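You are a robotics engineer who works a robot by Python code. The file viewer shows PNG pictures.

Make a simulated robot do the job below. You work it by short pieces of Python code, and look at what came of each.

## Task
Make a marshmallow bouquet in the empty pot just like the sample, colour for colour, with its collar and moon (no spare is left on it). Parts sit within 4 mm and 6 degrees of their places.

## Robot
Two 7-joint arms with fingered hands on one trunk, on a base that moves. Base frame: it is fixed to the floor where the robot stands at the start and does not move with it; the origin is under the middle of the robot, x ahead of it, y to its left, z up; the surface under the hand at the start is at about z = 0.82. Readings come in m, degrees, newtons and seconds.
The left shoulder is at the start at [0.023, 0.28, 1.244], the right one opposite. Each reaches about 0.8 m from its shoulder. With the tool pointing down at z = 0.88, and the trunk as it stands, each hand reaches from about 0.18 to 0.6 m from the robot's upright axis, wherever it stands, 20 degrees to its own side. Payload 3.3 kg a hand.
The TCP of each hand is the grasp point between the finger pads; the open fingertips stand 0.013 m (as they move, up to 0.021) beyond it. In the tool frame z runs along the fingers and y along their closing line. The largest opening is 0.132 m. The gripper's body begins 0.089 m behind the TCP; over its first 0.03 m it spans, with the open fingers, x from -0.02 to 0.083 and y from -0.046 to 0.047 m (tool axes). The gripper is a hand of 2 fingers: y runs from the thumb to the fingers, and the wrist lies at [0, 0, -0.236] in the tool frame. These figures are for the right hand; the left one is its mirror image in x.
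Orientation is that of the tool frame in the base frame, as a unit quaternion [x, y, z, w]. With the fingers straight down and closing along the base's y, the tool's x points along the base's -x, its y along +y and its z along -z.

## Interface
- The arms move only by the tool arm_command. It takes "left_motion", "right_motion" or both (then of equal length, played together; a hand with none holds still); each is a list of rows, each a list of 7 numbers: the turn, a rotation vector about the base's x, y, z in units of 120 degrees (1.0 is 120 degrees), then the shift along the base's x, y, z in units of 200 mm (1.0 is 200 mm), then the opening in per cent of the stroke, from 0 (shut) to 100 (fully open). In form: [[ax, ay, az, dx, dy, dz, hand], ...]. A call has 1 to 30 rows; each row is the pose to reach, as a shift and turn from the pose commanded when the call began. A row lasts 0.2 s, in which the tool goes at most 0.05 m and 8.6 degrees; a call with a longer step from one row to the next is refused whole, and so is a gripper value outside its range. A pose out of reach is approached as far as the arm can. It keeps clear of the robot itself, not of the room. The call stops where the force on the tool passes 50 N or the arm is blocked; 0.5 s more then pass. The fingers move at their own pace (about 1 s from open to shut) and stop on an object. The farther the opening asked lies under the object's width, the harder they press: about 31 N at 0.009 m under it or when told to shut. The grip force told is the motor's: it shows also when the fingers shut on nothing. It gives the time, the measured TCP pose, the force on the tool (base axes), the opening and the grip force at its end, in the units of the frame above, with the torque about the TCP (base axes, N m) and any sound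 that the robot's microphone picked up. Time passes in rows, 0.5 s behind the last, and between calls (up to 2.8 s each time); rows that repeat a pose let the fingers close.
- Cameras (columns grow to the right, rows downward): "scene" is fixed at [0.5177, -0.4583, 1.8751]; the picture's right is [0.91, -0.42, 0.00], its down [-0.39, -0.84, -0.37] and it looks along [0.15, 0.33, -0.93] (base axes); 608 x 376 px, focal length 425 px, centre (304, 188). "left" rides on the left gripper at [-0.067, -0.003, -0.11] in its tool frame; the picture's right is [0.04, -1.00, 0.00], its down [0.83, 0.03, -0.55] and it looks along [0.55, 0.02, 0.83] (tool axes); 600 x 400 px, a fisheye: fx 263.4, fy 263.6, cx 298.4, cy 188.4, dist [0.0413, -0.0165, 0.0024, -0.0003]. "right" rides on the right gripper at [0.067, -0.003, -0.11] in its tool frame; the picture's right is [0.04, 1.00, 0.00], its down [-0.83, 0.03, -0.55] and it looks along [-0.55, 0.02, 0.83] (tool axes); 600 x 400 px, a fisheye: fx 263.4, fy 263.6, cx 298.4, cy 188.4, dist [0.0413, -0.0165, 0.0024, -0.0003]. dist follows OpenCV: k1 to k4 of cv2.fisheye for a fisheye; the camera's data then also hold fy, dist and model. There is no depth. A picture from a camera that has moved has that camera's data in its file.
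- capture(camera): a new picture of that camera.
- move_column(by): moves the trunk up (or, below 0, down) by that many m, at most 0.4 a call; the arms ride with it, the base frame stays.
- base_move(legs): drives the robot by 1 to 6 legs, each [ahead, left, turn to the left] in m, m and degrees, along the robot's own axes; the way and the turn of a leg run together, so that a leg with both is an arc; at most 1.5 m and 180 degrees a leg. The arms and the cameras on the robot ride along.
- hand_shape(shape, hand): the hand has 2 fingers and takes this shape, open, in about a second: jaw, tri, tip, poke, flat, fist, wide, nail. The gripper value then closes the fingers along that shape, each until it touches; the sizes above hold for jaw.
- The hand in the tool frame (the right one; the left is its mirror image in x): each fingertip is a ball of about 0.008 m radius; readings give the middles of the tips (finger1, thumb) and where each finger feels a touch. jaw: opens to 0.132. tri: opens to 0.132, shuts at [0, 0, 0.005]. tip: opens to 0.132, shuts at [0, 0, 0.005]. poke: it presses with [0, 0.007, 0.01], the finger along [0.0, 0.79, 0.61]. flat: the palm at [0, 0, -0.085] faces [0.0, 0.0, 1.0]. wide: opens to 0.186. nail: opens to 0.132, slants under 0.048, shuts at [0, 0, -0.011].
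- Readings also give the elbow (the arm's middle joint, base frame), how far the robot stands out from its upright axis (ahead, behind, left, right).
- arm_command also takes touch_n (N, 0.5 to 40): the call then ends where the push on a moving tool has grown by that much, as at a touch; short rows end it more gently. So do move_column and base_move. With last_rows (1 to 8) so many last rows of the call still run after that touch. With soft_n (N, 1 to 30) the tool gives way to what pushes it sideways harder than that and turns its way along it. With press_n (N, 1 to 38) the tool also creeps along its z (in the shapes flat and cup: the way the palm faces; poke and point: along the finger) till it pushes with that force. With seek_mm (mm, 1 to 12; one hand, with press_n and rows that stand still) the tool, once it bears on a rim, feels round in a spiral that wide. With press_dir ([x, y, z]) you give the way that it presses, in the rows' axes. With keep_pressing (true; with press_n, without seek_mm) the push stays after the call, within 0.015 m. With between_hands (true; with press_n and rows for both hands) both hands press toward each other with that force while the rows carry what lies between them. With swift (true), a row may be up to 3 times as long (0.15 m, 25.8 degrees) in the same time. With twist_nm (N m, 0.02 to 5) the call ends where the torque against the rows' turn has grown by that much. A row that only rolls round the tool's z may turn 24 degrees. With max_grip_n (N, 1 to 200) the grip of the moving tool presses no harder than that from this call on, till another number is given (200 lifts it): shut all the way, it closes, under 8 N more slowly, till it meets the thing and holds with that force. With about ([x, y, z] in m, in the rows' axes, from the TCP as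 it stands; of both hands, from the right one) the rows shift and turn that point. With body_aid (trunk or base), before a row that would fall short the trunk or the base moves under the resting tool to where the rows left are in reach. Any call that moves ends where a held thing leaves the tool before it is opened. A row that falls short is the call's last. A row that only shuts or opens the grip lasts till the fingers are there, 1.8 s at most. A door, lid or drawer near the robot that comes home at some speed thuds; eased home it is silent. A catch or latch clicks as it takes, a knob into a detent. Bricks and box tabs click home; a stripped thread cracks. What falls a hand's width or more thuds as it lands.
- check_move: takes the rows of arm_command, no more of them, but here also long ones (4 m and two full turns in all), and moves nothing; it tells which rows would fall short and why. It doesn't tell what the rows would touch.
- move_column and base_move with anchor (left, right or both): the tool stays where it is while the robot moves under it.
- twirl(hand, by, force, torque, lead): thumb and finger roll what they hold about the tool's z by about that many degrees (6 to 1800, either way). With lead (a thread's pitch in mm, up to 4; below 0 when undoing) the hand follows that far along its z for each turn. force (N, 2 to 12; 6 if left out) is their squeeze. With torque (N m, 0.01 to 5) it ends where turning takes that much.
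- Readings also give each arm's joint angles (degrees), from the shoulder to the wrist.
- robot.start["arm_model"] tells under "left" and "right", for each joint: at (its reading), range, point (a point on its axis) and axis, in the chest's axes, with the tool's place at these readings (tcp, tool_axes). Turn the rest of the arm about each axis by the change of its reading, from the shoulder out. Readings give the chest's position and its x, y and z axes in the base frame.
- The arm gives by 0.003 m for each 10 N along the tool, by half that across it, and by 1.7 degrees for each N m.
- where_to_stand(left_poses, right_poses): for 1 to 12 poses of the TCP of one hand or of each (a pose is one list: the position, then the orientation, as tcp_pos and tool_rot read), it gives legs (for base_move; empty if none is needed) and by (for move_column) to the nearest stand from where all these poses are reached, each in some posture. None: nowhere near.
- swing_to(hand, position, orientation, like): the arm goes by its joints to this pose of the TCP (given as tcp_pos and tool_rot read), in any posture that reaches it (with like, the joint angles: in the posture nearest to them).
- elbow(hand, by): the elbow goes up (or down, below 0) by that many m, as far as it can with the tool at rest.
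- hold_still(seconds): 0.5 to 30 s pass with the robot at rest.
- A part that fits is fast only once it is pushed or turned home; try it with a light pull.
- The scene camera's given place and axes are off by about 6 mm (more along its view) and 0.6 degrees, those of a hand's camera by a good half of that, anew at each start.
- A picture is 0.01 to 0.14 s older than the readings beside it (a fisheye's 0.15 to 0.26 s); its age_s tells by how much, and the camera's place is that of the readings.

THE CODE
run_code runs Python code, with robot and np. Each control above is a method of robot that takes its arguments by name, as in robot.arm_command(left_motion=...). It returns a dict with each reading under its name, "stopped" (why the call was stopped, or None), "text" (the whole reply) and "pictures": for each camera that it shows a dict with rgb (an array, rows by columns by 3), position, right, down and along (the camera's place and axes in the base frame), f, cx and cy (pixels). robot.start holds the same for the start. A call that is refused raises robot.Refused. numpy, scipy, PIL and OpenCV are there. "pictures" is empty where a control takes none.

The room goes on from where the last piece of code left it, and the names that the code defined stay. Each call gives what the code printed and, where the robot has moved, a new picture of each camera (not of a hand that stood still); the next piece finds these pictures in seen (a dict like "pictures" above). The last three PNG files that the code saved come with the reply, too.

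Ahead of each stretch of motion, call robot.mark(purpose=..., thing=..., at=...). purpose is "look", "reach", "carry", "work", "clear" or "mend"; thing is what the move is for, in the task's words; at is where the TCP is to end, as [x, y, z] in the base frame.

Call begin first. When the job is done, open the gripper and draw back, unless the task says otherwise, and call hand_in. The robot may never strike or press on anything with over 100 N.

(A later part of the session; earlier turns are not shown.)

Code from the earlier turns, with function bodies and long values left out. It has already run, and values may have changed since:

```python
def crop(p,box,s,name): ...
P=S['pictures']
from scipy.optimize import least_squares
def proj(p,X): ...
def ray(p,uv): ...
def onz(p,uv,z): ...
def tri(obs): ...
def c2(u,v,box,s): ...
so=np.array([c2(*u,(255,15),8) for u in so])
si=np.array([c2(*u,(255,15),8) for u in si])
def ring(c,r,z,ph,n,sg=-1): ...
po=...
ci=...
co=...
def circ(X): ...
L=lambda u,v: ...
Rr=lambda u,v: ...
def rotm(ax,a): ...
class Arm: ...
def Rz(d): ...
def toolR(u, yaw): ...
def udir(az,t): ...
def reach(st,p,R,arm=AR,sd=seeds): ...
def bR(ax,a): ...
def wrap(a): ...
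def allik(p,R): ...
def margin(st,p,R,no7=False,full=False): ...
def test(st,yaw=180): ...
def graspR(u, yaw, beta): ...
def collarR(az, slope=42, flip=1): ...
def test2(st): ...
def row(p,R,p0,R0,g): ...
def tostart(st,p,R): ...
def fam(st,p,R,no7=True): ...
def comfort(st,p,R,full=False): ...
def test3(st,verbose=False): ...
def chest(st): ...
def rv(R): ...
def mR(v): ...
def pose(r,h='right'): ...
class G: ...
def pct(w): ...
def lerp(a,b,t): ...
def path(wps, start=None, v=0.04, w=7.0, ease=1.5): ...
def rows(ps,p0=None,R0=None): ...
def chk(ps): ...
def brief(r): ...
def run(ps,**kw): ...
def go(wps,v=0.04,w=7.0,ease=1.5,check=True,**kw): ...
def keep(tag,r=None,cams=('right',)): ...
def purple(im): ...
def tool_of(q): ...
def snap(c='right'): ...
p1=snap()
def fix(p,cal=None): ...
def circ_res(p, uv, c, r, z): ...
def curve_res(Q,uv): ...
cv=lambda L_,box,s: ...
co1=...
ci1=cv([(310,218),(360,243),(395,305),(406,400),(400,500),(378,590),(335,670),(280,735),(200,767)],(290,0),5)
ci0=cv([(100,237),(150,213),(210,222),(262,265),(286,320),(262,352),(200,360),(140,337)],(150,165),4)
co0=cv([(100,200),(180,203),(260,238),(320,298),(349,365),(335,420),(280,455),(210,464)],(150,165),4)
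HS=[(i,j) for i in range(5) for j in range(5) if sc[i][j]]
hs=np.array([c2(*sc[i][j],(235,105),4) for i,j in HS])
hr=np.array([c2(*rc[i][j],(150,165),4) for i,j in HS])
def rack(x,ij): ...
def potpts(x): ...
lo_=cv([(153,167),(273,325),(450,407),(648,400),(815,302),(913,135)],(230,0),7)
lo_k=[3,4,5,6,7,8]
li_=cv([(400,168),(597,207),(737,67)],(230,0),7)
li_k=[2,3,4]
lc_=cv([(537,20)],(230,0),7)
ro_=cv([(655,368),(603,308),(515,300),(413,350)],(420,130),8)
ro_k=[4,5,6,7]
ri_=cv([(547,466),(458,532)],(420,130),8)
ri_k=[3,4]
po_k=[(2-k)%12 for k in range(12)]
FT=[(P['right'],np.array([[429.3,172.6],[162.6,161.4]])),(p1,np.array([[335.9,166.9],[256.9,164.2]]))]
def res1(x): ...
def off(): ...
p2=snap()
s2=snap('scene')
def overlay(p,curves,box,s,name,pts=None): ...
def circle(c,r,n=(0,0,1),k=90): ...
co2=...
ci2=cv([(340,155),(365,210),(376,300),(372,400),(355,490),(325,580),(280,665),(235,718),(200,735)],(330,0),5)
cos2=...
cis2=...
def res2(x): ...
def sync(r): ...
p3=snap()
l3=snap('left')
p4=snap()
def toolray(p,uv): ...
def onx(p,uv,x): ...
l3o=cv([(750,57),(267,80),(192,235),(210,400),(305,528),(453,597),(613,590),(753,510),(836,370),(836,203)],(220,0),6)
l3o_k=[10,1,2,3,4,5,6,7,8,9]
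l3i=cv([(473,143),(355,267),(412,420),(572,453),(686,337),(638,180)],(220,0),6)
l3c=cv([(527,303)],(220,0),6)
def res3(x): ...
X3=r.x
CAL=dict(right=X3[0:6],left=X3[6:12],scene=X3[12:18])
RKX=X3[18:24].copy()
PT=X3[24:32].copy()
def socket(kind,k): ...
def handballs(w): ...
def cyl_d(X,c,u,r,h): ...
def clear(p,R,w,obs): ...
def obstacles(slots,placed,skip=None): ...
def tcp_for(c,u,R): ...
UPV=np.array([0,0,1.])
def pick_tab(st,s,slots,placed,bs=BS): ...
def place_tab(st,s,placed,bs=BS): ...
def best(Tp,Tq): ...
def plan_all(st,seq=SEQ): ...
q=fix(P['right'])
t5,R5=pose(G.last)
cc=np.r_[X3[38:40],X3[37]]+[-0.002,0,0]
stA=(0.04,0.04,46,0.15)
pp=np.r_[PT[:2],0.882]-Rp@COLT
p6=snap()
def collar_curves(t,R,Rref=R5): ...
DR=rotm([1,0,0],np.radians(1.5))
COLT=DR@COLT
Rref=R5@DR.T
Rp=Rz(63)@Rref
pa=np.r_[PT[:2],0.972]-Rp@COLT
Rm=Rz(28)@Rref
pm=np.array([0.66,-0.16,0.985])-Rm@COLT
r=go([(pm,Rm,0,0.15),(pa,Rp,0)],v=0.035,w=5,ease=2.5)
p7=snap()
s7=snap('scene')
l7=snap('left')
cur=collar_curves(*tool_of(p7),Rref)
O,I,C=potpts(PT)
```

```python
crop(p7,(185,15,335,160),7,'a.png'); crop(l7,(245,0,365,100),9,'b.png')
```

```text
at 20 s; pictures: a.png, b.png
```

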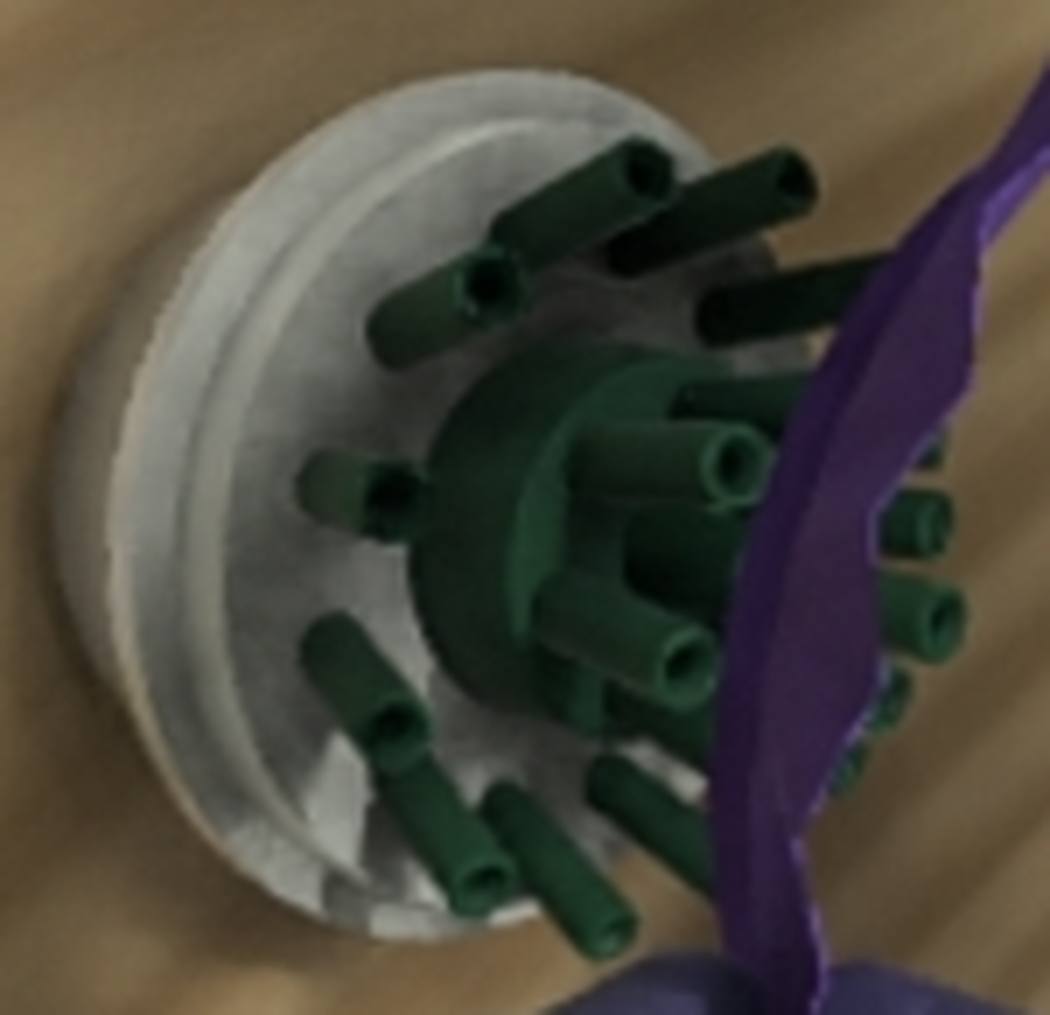

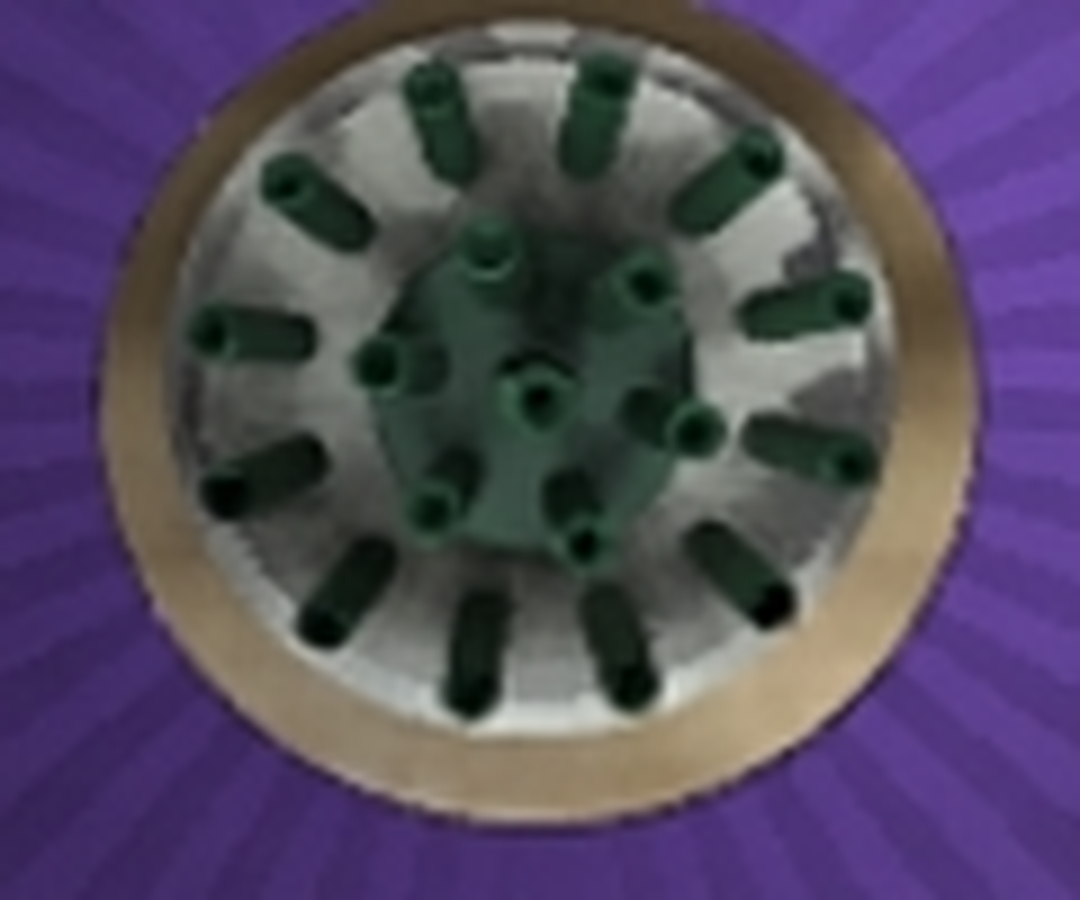

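```python
class BA:
    def __init__(s): s.v={}; s.pr={}; s.obs=[]; s.pics={}
    def add(s,n,v,sig=None,scale=1e-3):
        v=np.array(v,float); s.v[n]=v.copy(); s.pr[n]=(v.copy(),None if sig is None else np.broadcast_to(np.array(sig,float),v.shape).copy())
    def pic(s,n,p,sig=(0.0007,0.0025)):
        s.pics[n]=p
        if p['cam']!='scene': s.add('n_'+n,np.zeros(6),[sig[0]]*3+[sig[1]]*3)
    def cam(s,n,V=None):
        V=V or s.v; p=s.pics[n]; d=V[p['cam']]+V.get('n_'+n,0); return fix(p,{p['cam']:d})
    def ob(s,deps,f,tag=''): s.obs.append((deps,f,tag))
    def see(s,n,deps,f,tag=''):
        c=s.pics[n]['cam']; s.ob([c]+(['n_'+n] if c!='scene' else [])+deps,lambda V:np.ravel(f(s.cam(n,V),V)),tag or n)
    def solve(s,it=8,hold=()):
        names=[n for n in s.v if n not in hold]; of=dict(zip(names,np.r_[0,np.cumsum([len(s.v[n]) for n in names])])); N=sum(len(s.v[n]) for n in names)
        for k in range(it):
            H=np.eye(N)*1e-6; g=np.zeros(N)
            for n in names:
                m,sg=s.pr[n]
                if sg is not None: i=of[n]+np.arange(len(m)); H[i,i]+=1/sg**2; g[i]+=(s.v[n]-m)/sg**2
            for deps,f,tag in s.obs:
                r0=f(s.v); idx=[];J=[]
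                for n in deps:
                    if n in hold: continue
                    for a in range(len(s.v[n])):
                        o=s.v[n][a]; s.v[n][a]=o+1e-6; J.append((f(s.v)-r0)/1e-6); s.v[n][a]=o; idx.append(of[n]+a)
                if not idx: continue
                J=np.array(J).T; w=1/np.maximum(1,np.abs(r0)/2); H[np.ix_(idx,idx)]+=J.T@(J*w[:,None]); g[idx]+=J.T@(r0*w)
            d=-np.linalg.solve(H,g)
            for n in names: s.v[n]+=d[of[n]:of[n]+len(s.v[n])]
            if np.abs(d*np.sqrt(np.diag(H))).max()<0.05: break
        sd=np.sqrt(np.diag(np.linalg.inv(H))); s.sd={n:sd[of[n]:of[n]+len(s.v[n])] for n in names}
    def show(s,*ns):
        for n in ns: print(n,s.v[n],'+-',s.sd.get(n))
    def rms(s): print([(t,round(float(np.sqrt(np.mean(f(s.v)**2))),1)) for d,f,t in s.obs])
def allpts(x): O,I,C=potpts(x); return np.r_[O,I,[C]]
def alldirs(x,tl): return np.array([udir(x[2]+30*k,tl[0]) for k in range(12)]+[udir(x[2]+60*k,tl[1]) for k in range(6)]+[UPV])
B=BA()
B.add('right',np.zeros(6),[0.003]*3+[0.005]*3); B.add('left',np.zeros(6),[0.003]*3+[0.005]*3); B.add('scene',np.zeros(6),[0.005,0.005,0.008]+[0.008]*3)
for k in CAL: B.v[k]=CAL[k].copy()
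B.add('pot',PT); B.add('tilt',[24.5,12],[5,5]); B.add('rack',RKX); B.add('colg',X3[34:38]); B.add('c1',X3[32:34]); B.add('c2',X3[38:40])
for n,p in dict(s0=P['scene'],r0=P['right'],l0=P['left'],p1=p1,p2=p2,s2=s2,l3=l3,p7=p7,l7=l7,s7=s7).items(): B.pic(n,p)
def holes(n,uv,k=None,sig=0.4,pot='pot'):
    uv=np.atleast_2d(uv)
    if k is None: k=np.linalg.norm(proj(B.cam(n),allpts(B.v[pot]))[None]-uv[:,None],axis=2).argmin(1); print(n,k)
    k=list(k); B.see(n,[pot],lambda c,V:(proj(c,allpts(V[pot])[k])-uv)/sig,n+'h'); return k
def axes(n,uv,k,sig=0.5,pot='pot'):
    def f(c,V):
        X=allpts(V[pot])[k]; a=proj(c,X); b=proj(c,X-0.025*alldirs(V[pot],V['tilt'])[k]); d=b-a; d/=np.linalg.norm(d,axis=1)[:,None]; e=uv-a
        return (d[:,0]*e[:,1]-d[:,1]*e[:,0])/sig
    B.see(n,[pot,'tilt'],f,n+'a')
holes('l0',np.r_[lo_,li_,lc_],lo_k+[12+k for k in li_k]+[18]); holes('r0',np.r_[ro_,ri_],ro_k+[12+k for k in ri_k]); holes('s0',po,po_k,0.5)
holes('l3',np.r_[l3o,l3i,l3c],l3o_k+list(range(12,19)))
k7=holes('p7',cv([(793,182),(643,175),(490,287),(393,495),(392,725),(483,880),(608,930),(733,462),(685,660)],(185,15),7)); holes('p7',cv([(940,618)],(185,15),7),[18])
axes('p7',cv([(630,253),(520,243),(395,335),(325,482),(335,645),(410,785),(507,810),(590,457),(560,600)],(185,15),7),k7)
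holes('l7',cv([(433,85),(607,77),(757,157),(845,298),(850,463),(770,605),(632,686),(470,690),(326,622),(228,493),(215,333),(288,183),(490,250),(648,282),(695,430),(584,543),(434,510),(381,362),(538,398)],(245,0),9))
B.see('s0',['rack'],lambda c,V:(proj(c,rack(V['rack'],HS))-hs)/0.5,'s0k'); B.see('r0',['rack'],lambda c,V:(proj(c,rack(V['rack'],HS))-hr)/0.5,'r0k')
def colobs(n,cn,uo,ui,so_=1.2,si_=0.8): B.see(n,[cn,'colg'],lambda c,V:np.r_[circ_res(c,uo,V[cn],*V['colg'][:2])/so_,circ_res(c,ui,V[cn],*V['colg'][2:])/si_],n+'c')
colobs('s0','c1',co,ci); colobs('r0','c1',co0,ci0); colobs('p1','c1',co1,ci1); colobs('s2','c2',cos2,cis2,0.7,0.7); colobs('p2','c2',co2,ci2)
def tips(p,uv,sig=1.5):
    t,R=tool_of(p); X=t+p['ft']@R.T; B.ob(['right'],lambda V:((proj(fix(p,{'right':V['right']}),X)-uv)/sig).ravel(),'ft')
for p,uv in FT: tips(p,uv)
tips(p3,cv([(627,672),(160,652)],(200,0),4)); tips(p4,cv([(627,672),(160,655)],(200,0),4))
B.solve(); B.show('right','left','scene','pot','tilt','rack','colg','n_p7','n_l7'); B.rms()
PT=B.v['pot'].copy(); CAL={k:B.v[k].copy() for k in CAL}
cl7=cv([(98,400),(125,255),(210,118),(340,22),(760,30),(900,155),(970,320),(978,470),(915,640),(790,755),(640,820),(470,825),(300,762),(170,640),(110,500)],(245,0),9)
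L7=B.cam('l7')
for z in (0.97,0.975,0.98): print(z,circ(onz(L7,cl7,z)))
rim7=cv([(165,380),(195,230),(300,95),(535,20),(700,60),(840,195),(900,380),(860,550),(720,690),(545,738),(380,700),(230,580)],(245,0),9)
for z in (0.875,0.88): print('rim',z,circ(onz(L7,rim7,z)))
P7=B.cam('p7')
for nm,pts in (('ledge',[(510,70),(400,95),(290,165),(200,270),(140,400),(118,560),(145,700),(220,840),(320,915),(420,940)]),('lip top',[(520,122),(420,160),(320,245),(250,360),(213,500),(213,640),(250,770),(320,855)]),('lip foot',[(440,130),(330,205),(245,315),(198,450),(188,590),(215,730),(280,835)])):
    uv=cv(pts,(185,15),7); r=least_squares(lambda x:circ_res(P7,uv,PT[:2],x[0],x[1]),[0.065,0.88]); print(nm,r.x,np.std(r.fun))
```

```text
p7 [ 4  5  6  7  8  9 10 15 16]
l7 [ 0 11 10  9  8  7  6  5  4  3  2  1 12 17 16 15 14 13 18]
right [ 0.0005  0.0041 -0.0011 -0.0048  0.0028 -0.003 ] +- [0.0004 0.0005 0.0008 0.0026 0.0023 0.0021]
left [ 0.0078 -0.0035  0.0043  0.0015 -0.0013  0.0043] +- [0.0015 0.0015 0.0014 0.0032 0.0031 0.0034]
scene [ 0.0056  0.0063 -0.0035  0.0035  0.0042 -0.0043] +- [0.0035 0.0037 0.003  0.0034 0.0035 0.0026]
pot [ 0.5345  0.173  15.602   0.0559  0.9081  0.0261  0.9306  0.951 ] +- [0.0013 0.0012 0.1931 0.0003 0.0015 0.0002 0.0014 0.0014]
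tilt [22.9059 11.181 ] +- [0.5326 0.9943]
rack [ 0.6121 -0.2268  0.9277  0.0655  0.0499 -1.5264] +- [0.0013 0.0007 0.0014 0.0003 0.0002 0.1537]
colg [0.1105 0.8788 0.0634 0.8314] +- [0.0007 0.0012 0.0005 0.0015]
n_p7 [ 0.0005 -0.0002 -0.0001  0.0019  0.0009  0.0004] +- [0.0006 0.0006 0.0007 0.0022 0.0022 0.0022]
n_l7 [-0.0001  0.0001 -0.0003 -0.     -0.001  -0.0001] +- [0.0006 0.0006 0.0006 0.0019 0.0019 0.0021]
[('l0h', 1.3), ('r0h', 0.4), ('s0h', 0.4), ('l3h', 0.7), ('p7h', 0.6), ('p7h', 0.6), ('p7a', 0.9), ('l7h', 0.5), ('s0k', 0.4), ('r0k', 0.3), ('s0c', 0.8), ('r0c', 1.0), ('p1c', 0.5), ('s2c', 0.4), ('p2c', 0.6), ('ft', 1.2), ('ft', 0.9), ('ft', 0.8), ('ft', 0.7)]
0.97 (array([0.5338, 0.1735, 0.0656]), np.float64(0.0002910309616744541))
0.975 (array([0.5341, 0.1736, 0.0647]), np.float64(0.000287088668924525))
0.98 (array([0.5343, 0.1737, 0.0638]), np.float64(0.0002831463761745962))
rim 0.875 (array([0.5344, 0.1727, 0.0684]), np.float64(0.0006081637155479364))
rim 0.88 (array([0.5346, 0.1728, 0.0677]), np.float64(0.000601611834678998))
ledge [0.0691 0.8683] 0.44310130992063196
lip top [0.0618 0.8781] 0.34115773152093565
lip foot [0.0632 0.8748] 0.1935793566969302
at 20 s; pictures: none, as the robot has not moved
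```

```python
r=go([(G.p+[0.0005,-0.0005,-0.087],G.R,0)],v=0.011)
p8=snap(); l8=snap('left'); s8=snap('scene')
crop(l8,(245,0,365,100),9,'a.png'); crop(p8,(260,0,460,260),4,'b.png'); crop(s8,(150,60,270,180),7,'c.png')
```

```text
t 22.3 stop: None | p [0.4882 0.0824 0.9271] err mm [-1.9  0.2  1.4] rot [ 0.3 -0.1  0.1] | F [0.0, 0.3, -0.1] open 0.0045 grip 19.8 q [43.7, 6.3, -77.1, 63.6, -22.1, -15.0, 45.7] {}
at 22 s; pictures: scene, right, a.png, b.png, c.png
```

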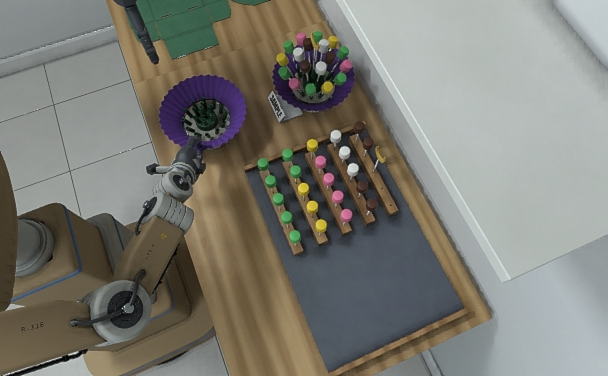

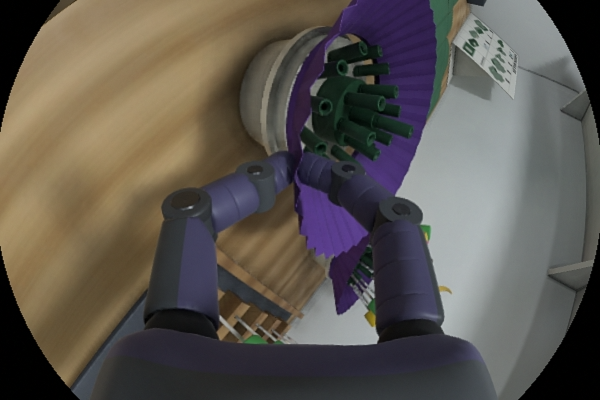

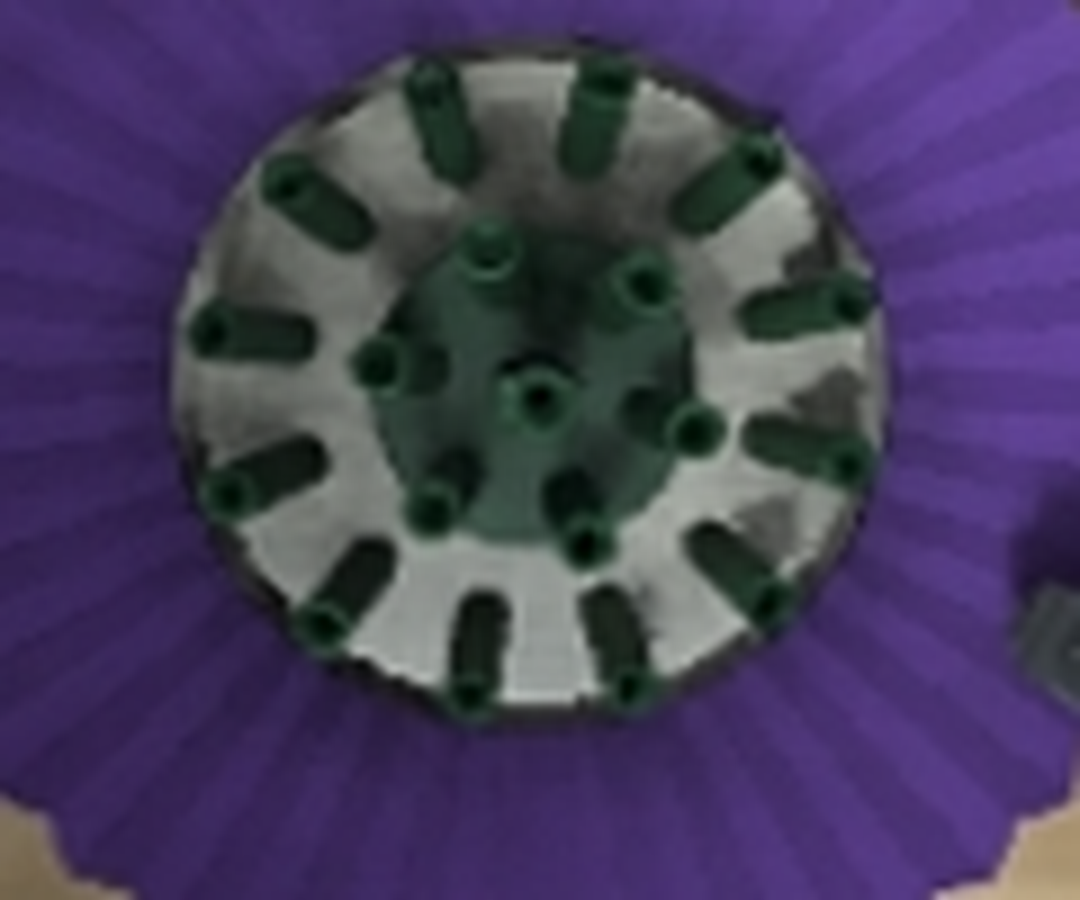

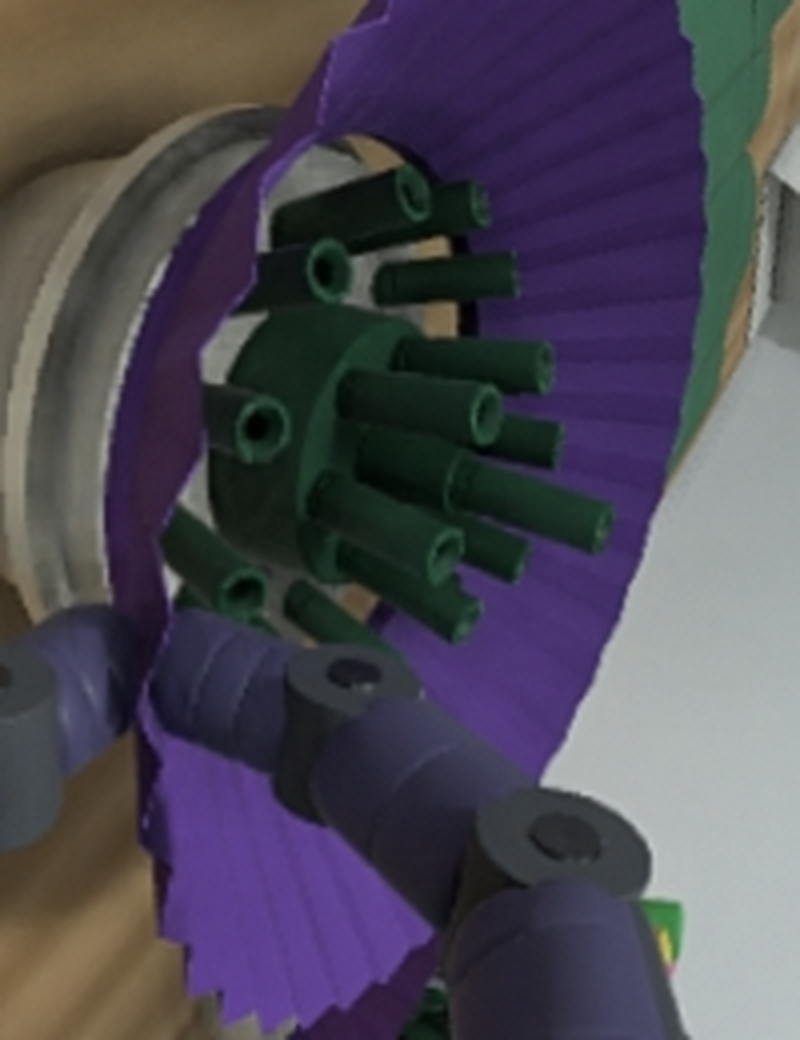

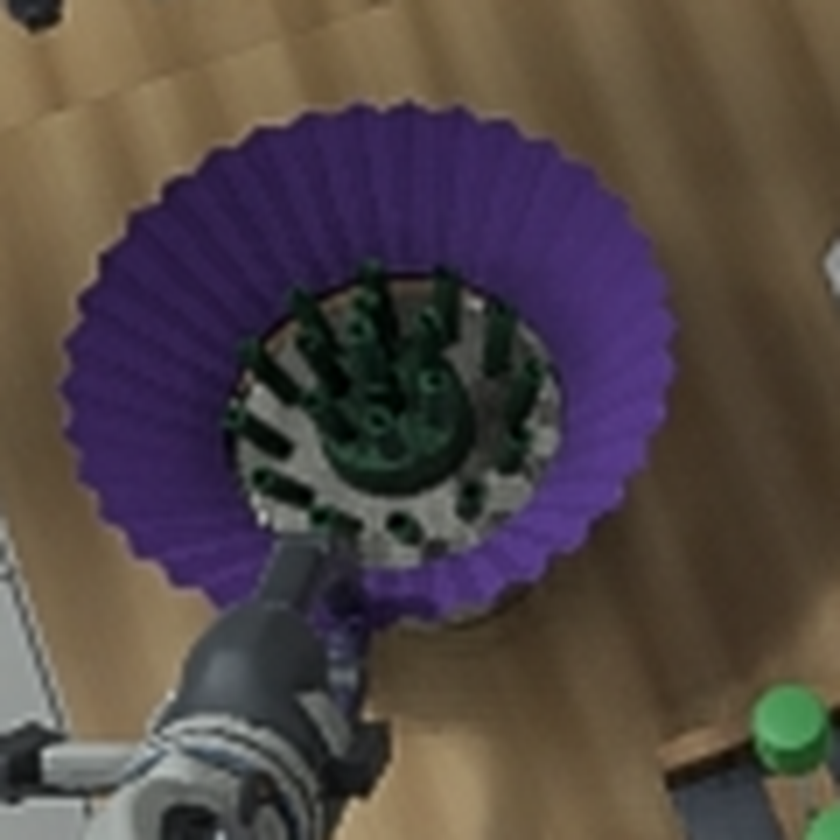

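```python
pb=G.p.copy(); Rb_=G.R.copy()
r=run([(pb+[0,0,-0.002*(i+1)],Rb_,0) for i in range(10)],touch_n=1.8)
print(r['right_wrist_torque'],r['right_touch'],(pose(r)[0]-pb)*1e3)
p9=snap(); l9=snap('left'); s9=snap('scene')
crop(l9,(245,0,365,100),9,'a.png'); crop(p9,(240,0,460,260),4,'b.png')
```

```text
t 24.9 stop: stopped in row 10 (right hand): the force on the tool changed by as much as was asked; the commanded pose now lies on the row's line, as far along as the tool got | p [0.4884 0.0816 0.9098] err mm [0. 0. 0.] rot [0. 0. 0.] | F [-0.2, 0.2, 0.8] open 0.0045 grip 19.9 q [42.8, 4.7, -77.7, 58.9, -20.3, -12.2, 43.7] {}
[-0.03, 0.03, 0.0] [[-0.0004, 0.0, 0.003], [0.0003, -0.002, 0.003]] [ -1.7149  -0.5575 -15.891 ]
at 25 s; pictures: scene, right, a.png, b.png
```

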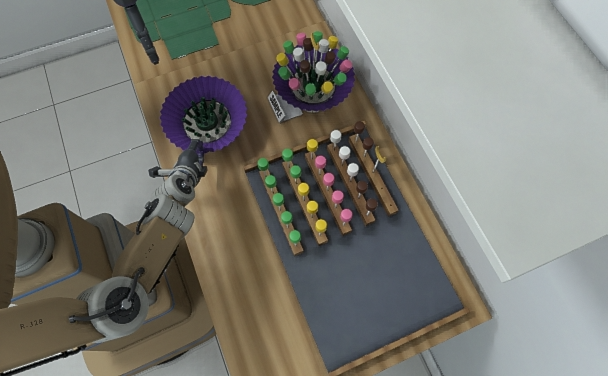

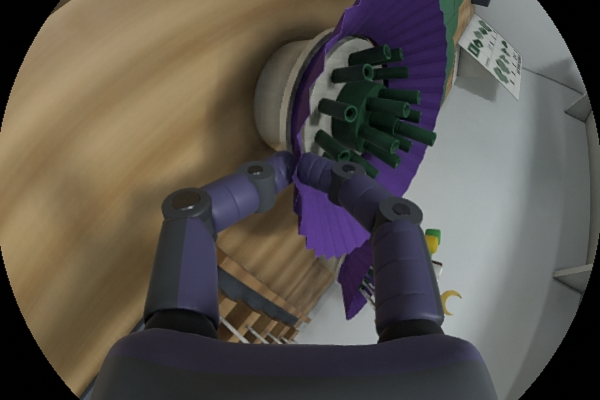

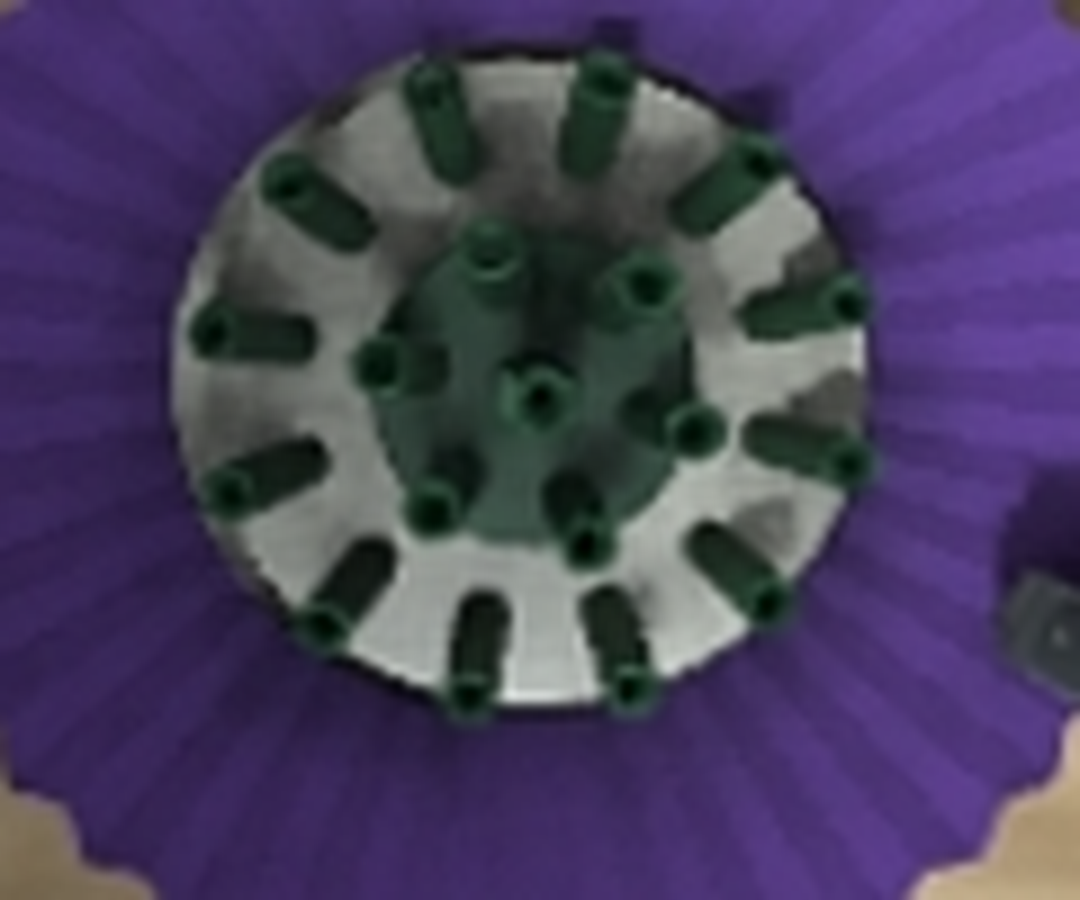

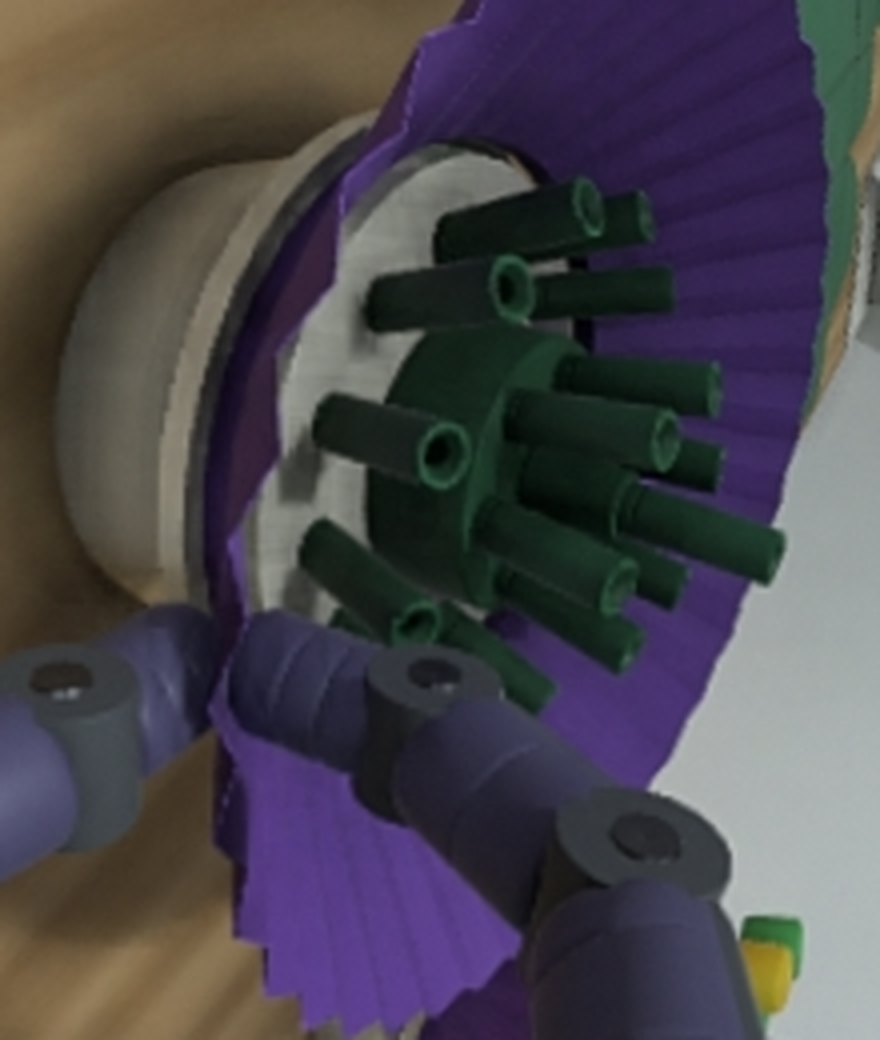

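```python
pb=G.p.copy(); Rb_=G.R.copy(); z=Rb_[:,2]
robot.mark(purpose='clear',thing='collar',at=(pb-0.05*z).tolist())
ps=[(pb+[0,0,0.001],Rb_,8),(pb+[0,0,0.0025],Rb_,18),(pb+[0,0,0.003],Rb_,30)]+path([(pb+[0,0,0.003]-0.05*z,Rb_,30)],start=(pb+[0,0,0.003],Rb_,30),v=0.012)
r=run(ps)
p10=snap(); l10=snap('left'); s10=snap('scene')
crop(l10,(245,0,365,100),9,'a.png'); crop(p10,(240,0,460,240),4.5,'b.png'); crop(s10,(150,20,370,180),5,'c.png')
```

```text
t 27.5 stop: None | p [0.4718 0.047  0.9474] err mm [ 0.4 -0.8  1.9] rot [-0.2 -0.1 -0. ] | F [0.5, 0.3, 0.4] open 0.0393 grip 0.1 q [42.2, 15.4, -74.8, 78.5, -24.9, -20.3, 48.2] {}
at 28 s; pictures: scene, right, a.png, b.png, c.png
```

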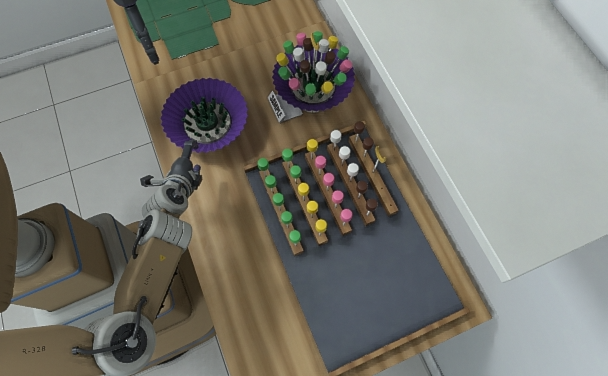

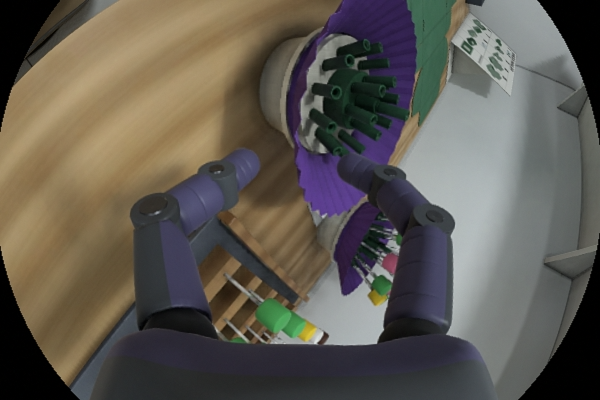

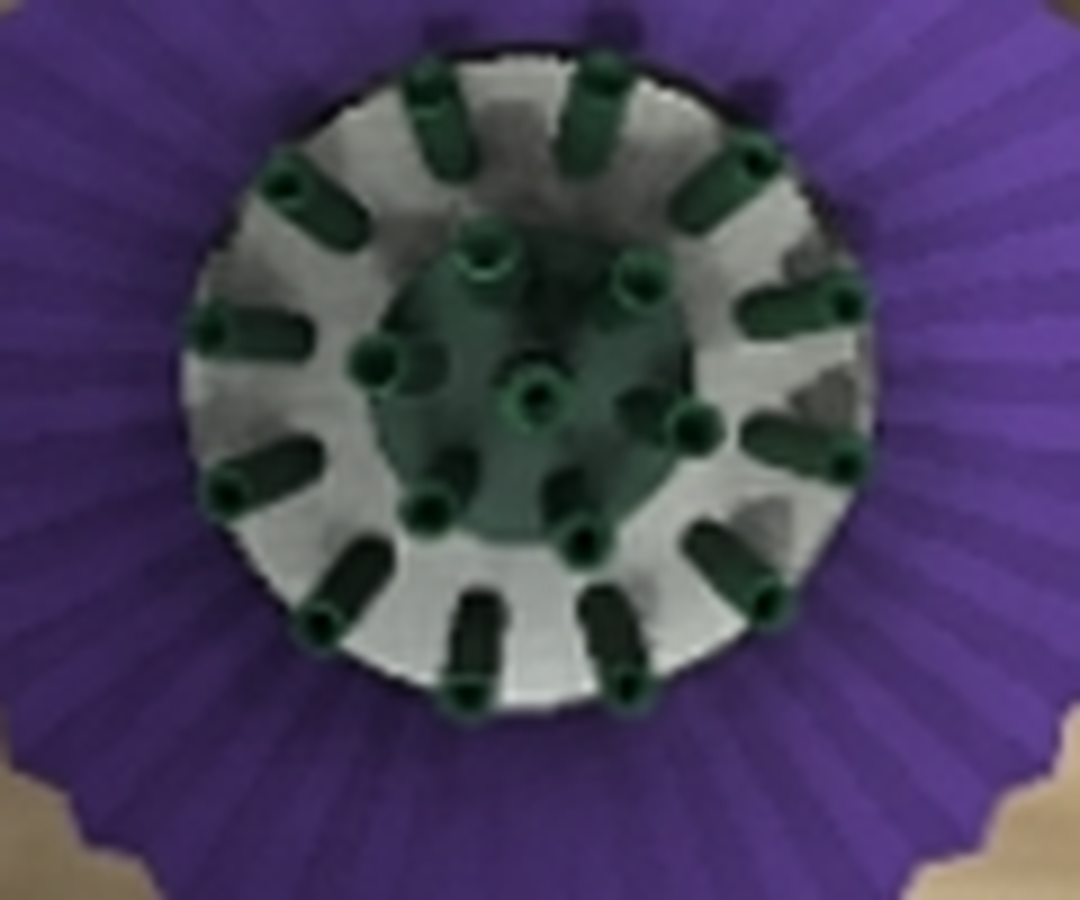

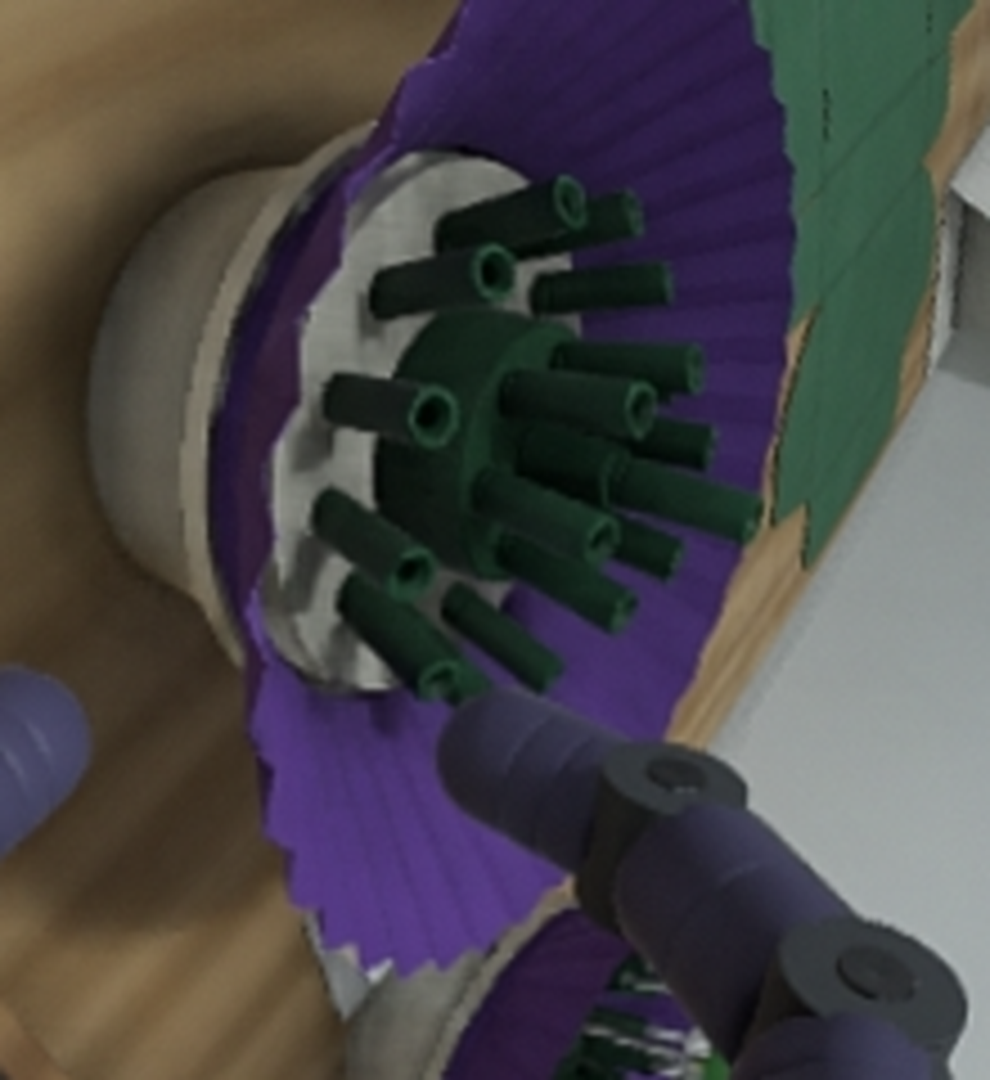

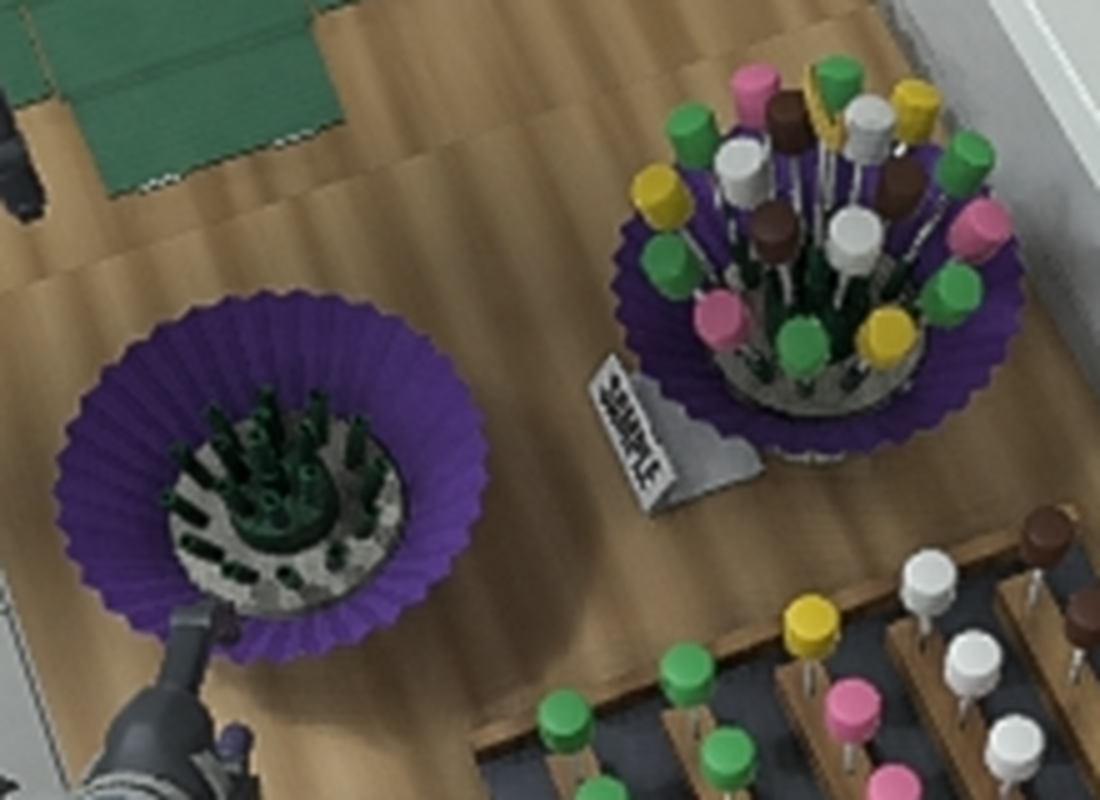

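```python
for n,p in dict(p8=p8,p9=p9,p10=p10).items(): B.pic(n,p)
holes('p9',cv([(587,207),(512,288),(443,453),(415,623),(665,438),(619,585),(773,556),(646,217),(714,388)],(240,0),4),[5,6,7,8,15,16,18,4,14],0.5)
axes('p9',cv([(450,238),(380,304),(328,420),(320,545),(520,415),(490,522),(565,373),(640,505),(540,295),(665,289)],(240,0),4),[5,6,7,8,15,16,14,18,3,3])
holes('p8',cv([(411,193),(328,270),(261,426),(242,593),(486,413),(446,551),(602,528),(481,204),(545,367),(465,622)],(260,0),4),[5,6,7,8,15,16,18,4,14,17],0.5)
axes('p8',cv([(285,226),(350,392),(325,495),(402,354),(385,284)],(260,0),4),[5,15,16,14,3])
holes('p10',cv([(568,202),(493,272),(433,414),(411,573),(440,685),(640,408),(601,541),(753,515),(622,611)],(240,0),4.5),[5,6,7,8,9,15,16,18,17],0.5)
axes('p10',cv([(450,233),(383,295),(337,397),(327,510),(352,597),(510,392),(488,490)],(240,0),4.5),[5,6,7,8,9,15,16])
# the sample shares the pot's geometry
B.add('samp',[0.84,0.17,88.,0.066])
def sheads(V):
    x=V['pot'].copy(); x[:3]=V['samp'][:3]; return allpts(x)+V['samp'][3]*alldirs(x,V['tilt'])
B.see('s0',['samp','pot','tilt'],lambda c,V:(proj(c,sheads(V)[[(-k)%12 for k in range(12)]+[12+(-k)%6 for k in range(6)]])-np.r_[so,si])/0.4,'samp')
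B.solve(); B.show('right','scene','pot','tilt','rack','samp','n_p8','n_p9','n_p10'); B.rms()
PT=B.v['pot'].copy(); CAL={k:B.v[k].copy() for k in CAL}; RKX=B.v['rack'].copy()
cr=cv([(425,62),(385,130),(345,200),(320,290),(300,370),(280,440),(268,530),(252,610),(250,720),(270,830),(320,920),(420,972),(520,915),(675,730),(725,610),(765,480),(790,330),(792,200),(775,90),(752,10)],(240,0),4.5)
crl=cv([(25,765),(105,850),(915,880),(990,820),(1065,740),(1060,12),(15,12)],(245,0),9)
B.pic('l10',l10); P10=B.cam('p10'); L10=B.cam('l10')
def f(x): 
    Cc=circle(x[:3],0.1105,(x[3],x[4],1),181); return np.r_[curve_res(proj(P10,Cc),cr),curve_res(proj(L10,Cc),crl)]
r=least_squares(f,[*PT[:2],0.92,0,0]); print('collar rim',r.x,np.degrees(np.hypot(*r.x[3:])),np.std(r.fun))
sm=B.v['samp']
overlay(s10,[circle([*PT[:2],r.x[2]],0.1105),circle([*sm[:2],r.x[2]],0.1105)],(150,20,370,180),5,'a.png',pts=sheads(B.v));
overlay(p9,[],(400,200,490,330),8,'b.png',pts=sheads(B.v));
```

```text
right [ 0.0006  0.0042 -0.0014 -0.0047  0.0015 -0.0031] +- [0.0004 0.0004 0.0008 0.0023 0.0021 0.0019]
scene [ 0.0057  0.0066 -0.0044  0.0041  0.0037 -0.0051] +- [0.0033 0.0035 0.0029 0.0032 0.0032 0.0024]
pot [ 0.5339  0.1733 15.6793  0.0559  0.9086  0.0262  0.9311  0.9514] +- [0.0011 0.0009 0.1681 0.0003 0.0009 0.0001 0.0009 0.0008]
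tilt [21.4891 10.5682] +- [0.3043 0.2818]
rack [ 0.6119 -0.2266  0.9277  0.0656  0.0499 -1.4967] +- [0.0013 0.0007 0.0013 0.0003 0.0002 0.145 ]
samp [ 0.8427  0.1613 88.143   0.0742] +- [0.0018 0.0015 0.2548 0.0012]
n_p8 [ 0.0003  0.0004 -0.0007  0.      0.0009 -0.0012] +- [0.0005 0.0005 0.0005 0.002  0.0021 0.002 ]
n_p9 [-0.0009  0.0002 -0.     -0.0014 -0.0025 -0.    ] +- [0.0005 0.0005 0.0005 0.002  0.0021 0.002 ]
n_p10 [-0.     -0.0003  0.0015 -0.0001 -0.0012  0.0015] +- [0.0005 0.0005 0.0006 0.002  0.002  0.0021]
[('l0h', 1.3), ('r0h', 0.3), ('s0h', 0.4), ('l3h', 0.7), ('p7h', 0.6), ('p7h', 0.6), ('p7a', 1.3), ('l7h', 0.6), ('s0k', 0.4), ('r0k', 0.3), ('s0c', 0.8), ('r0c', 1.0), ('p1c', 0.5), ('s2c', 0.4), ('p2c', 0.6), ('ft', 1.3), ('ft', 0.9), ('ft', 0.7), ('ft', 0.6), ('p9h', 0.4), ('p9a', 1.0), ('p8h', 0.8), ('p8a', 1.0), ('p10h', 1.0), ('p10a', 1.0), ('samp', 0.6)]
collar rim [ 0.5345  0.1719  0.9208  0.0004 -0.0069] 0.39312378946008425 0.8215138883941413
at 28 s; pictures: a.png, b.png
```

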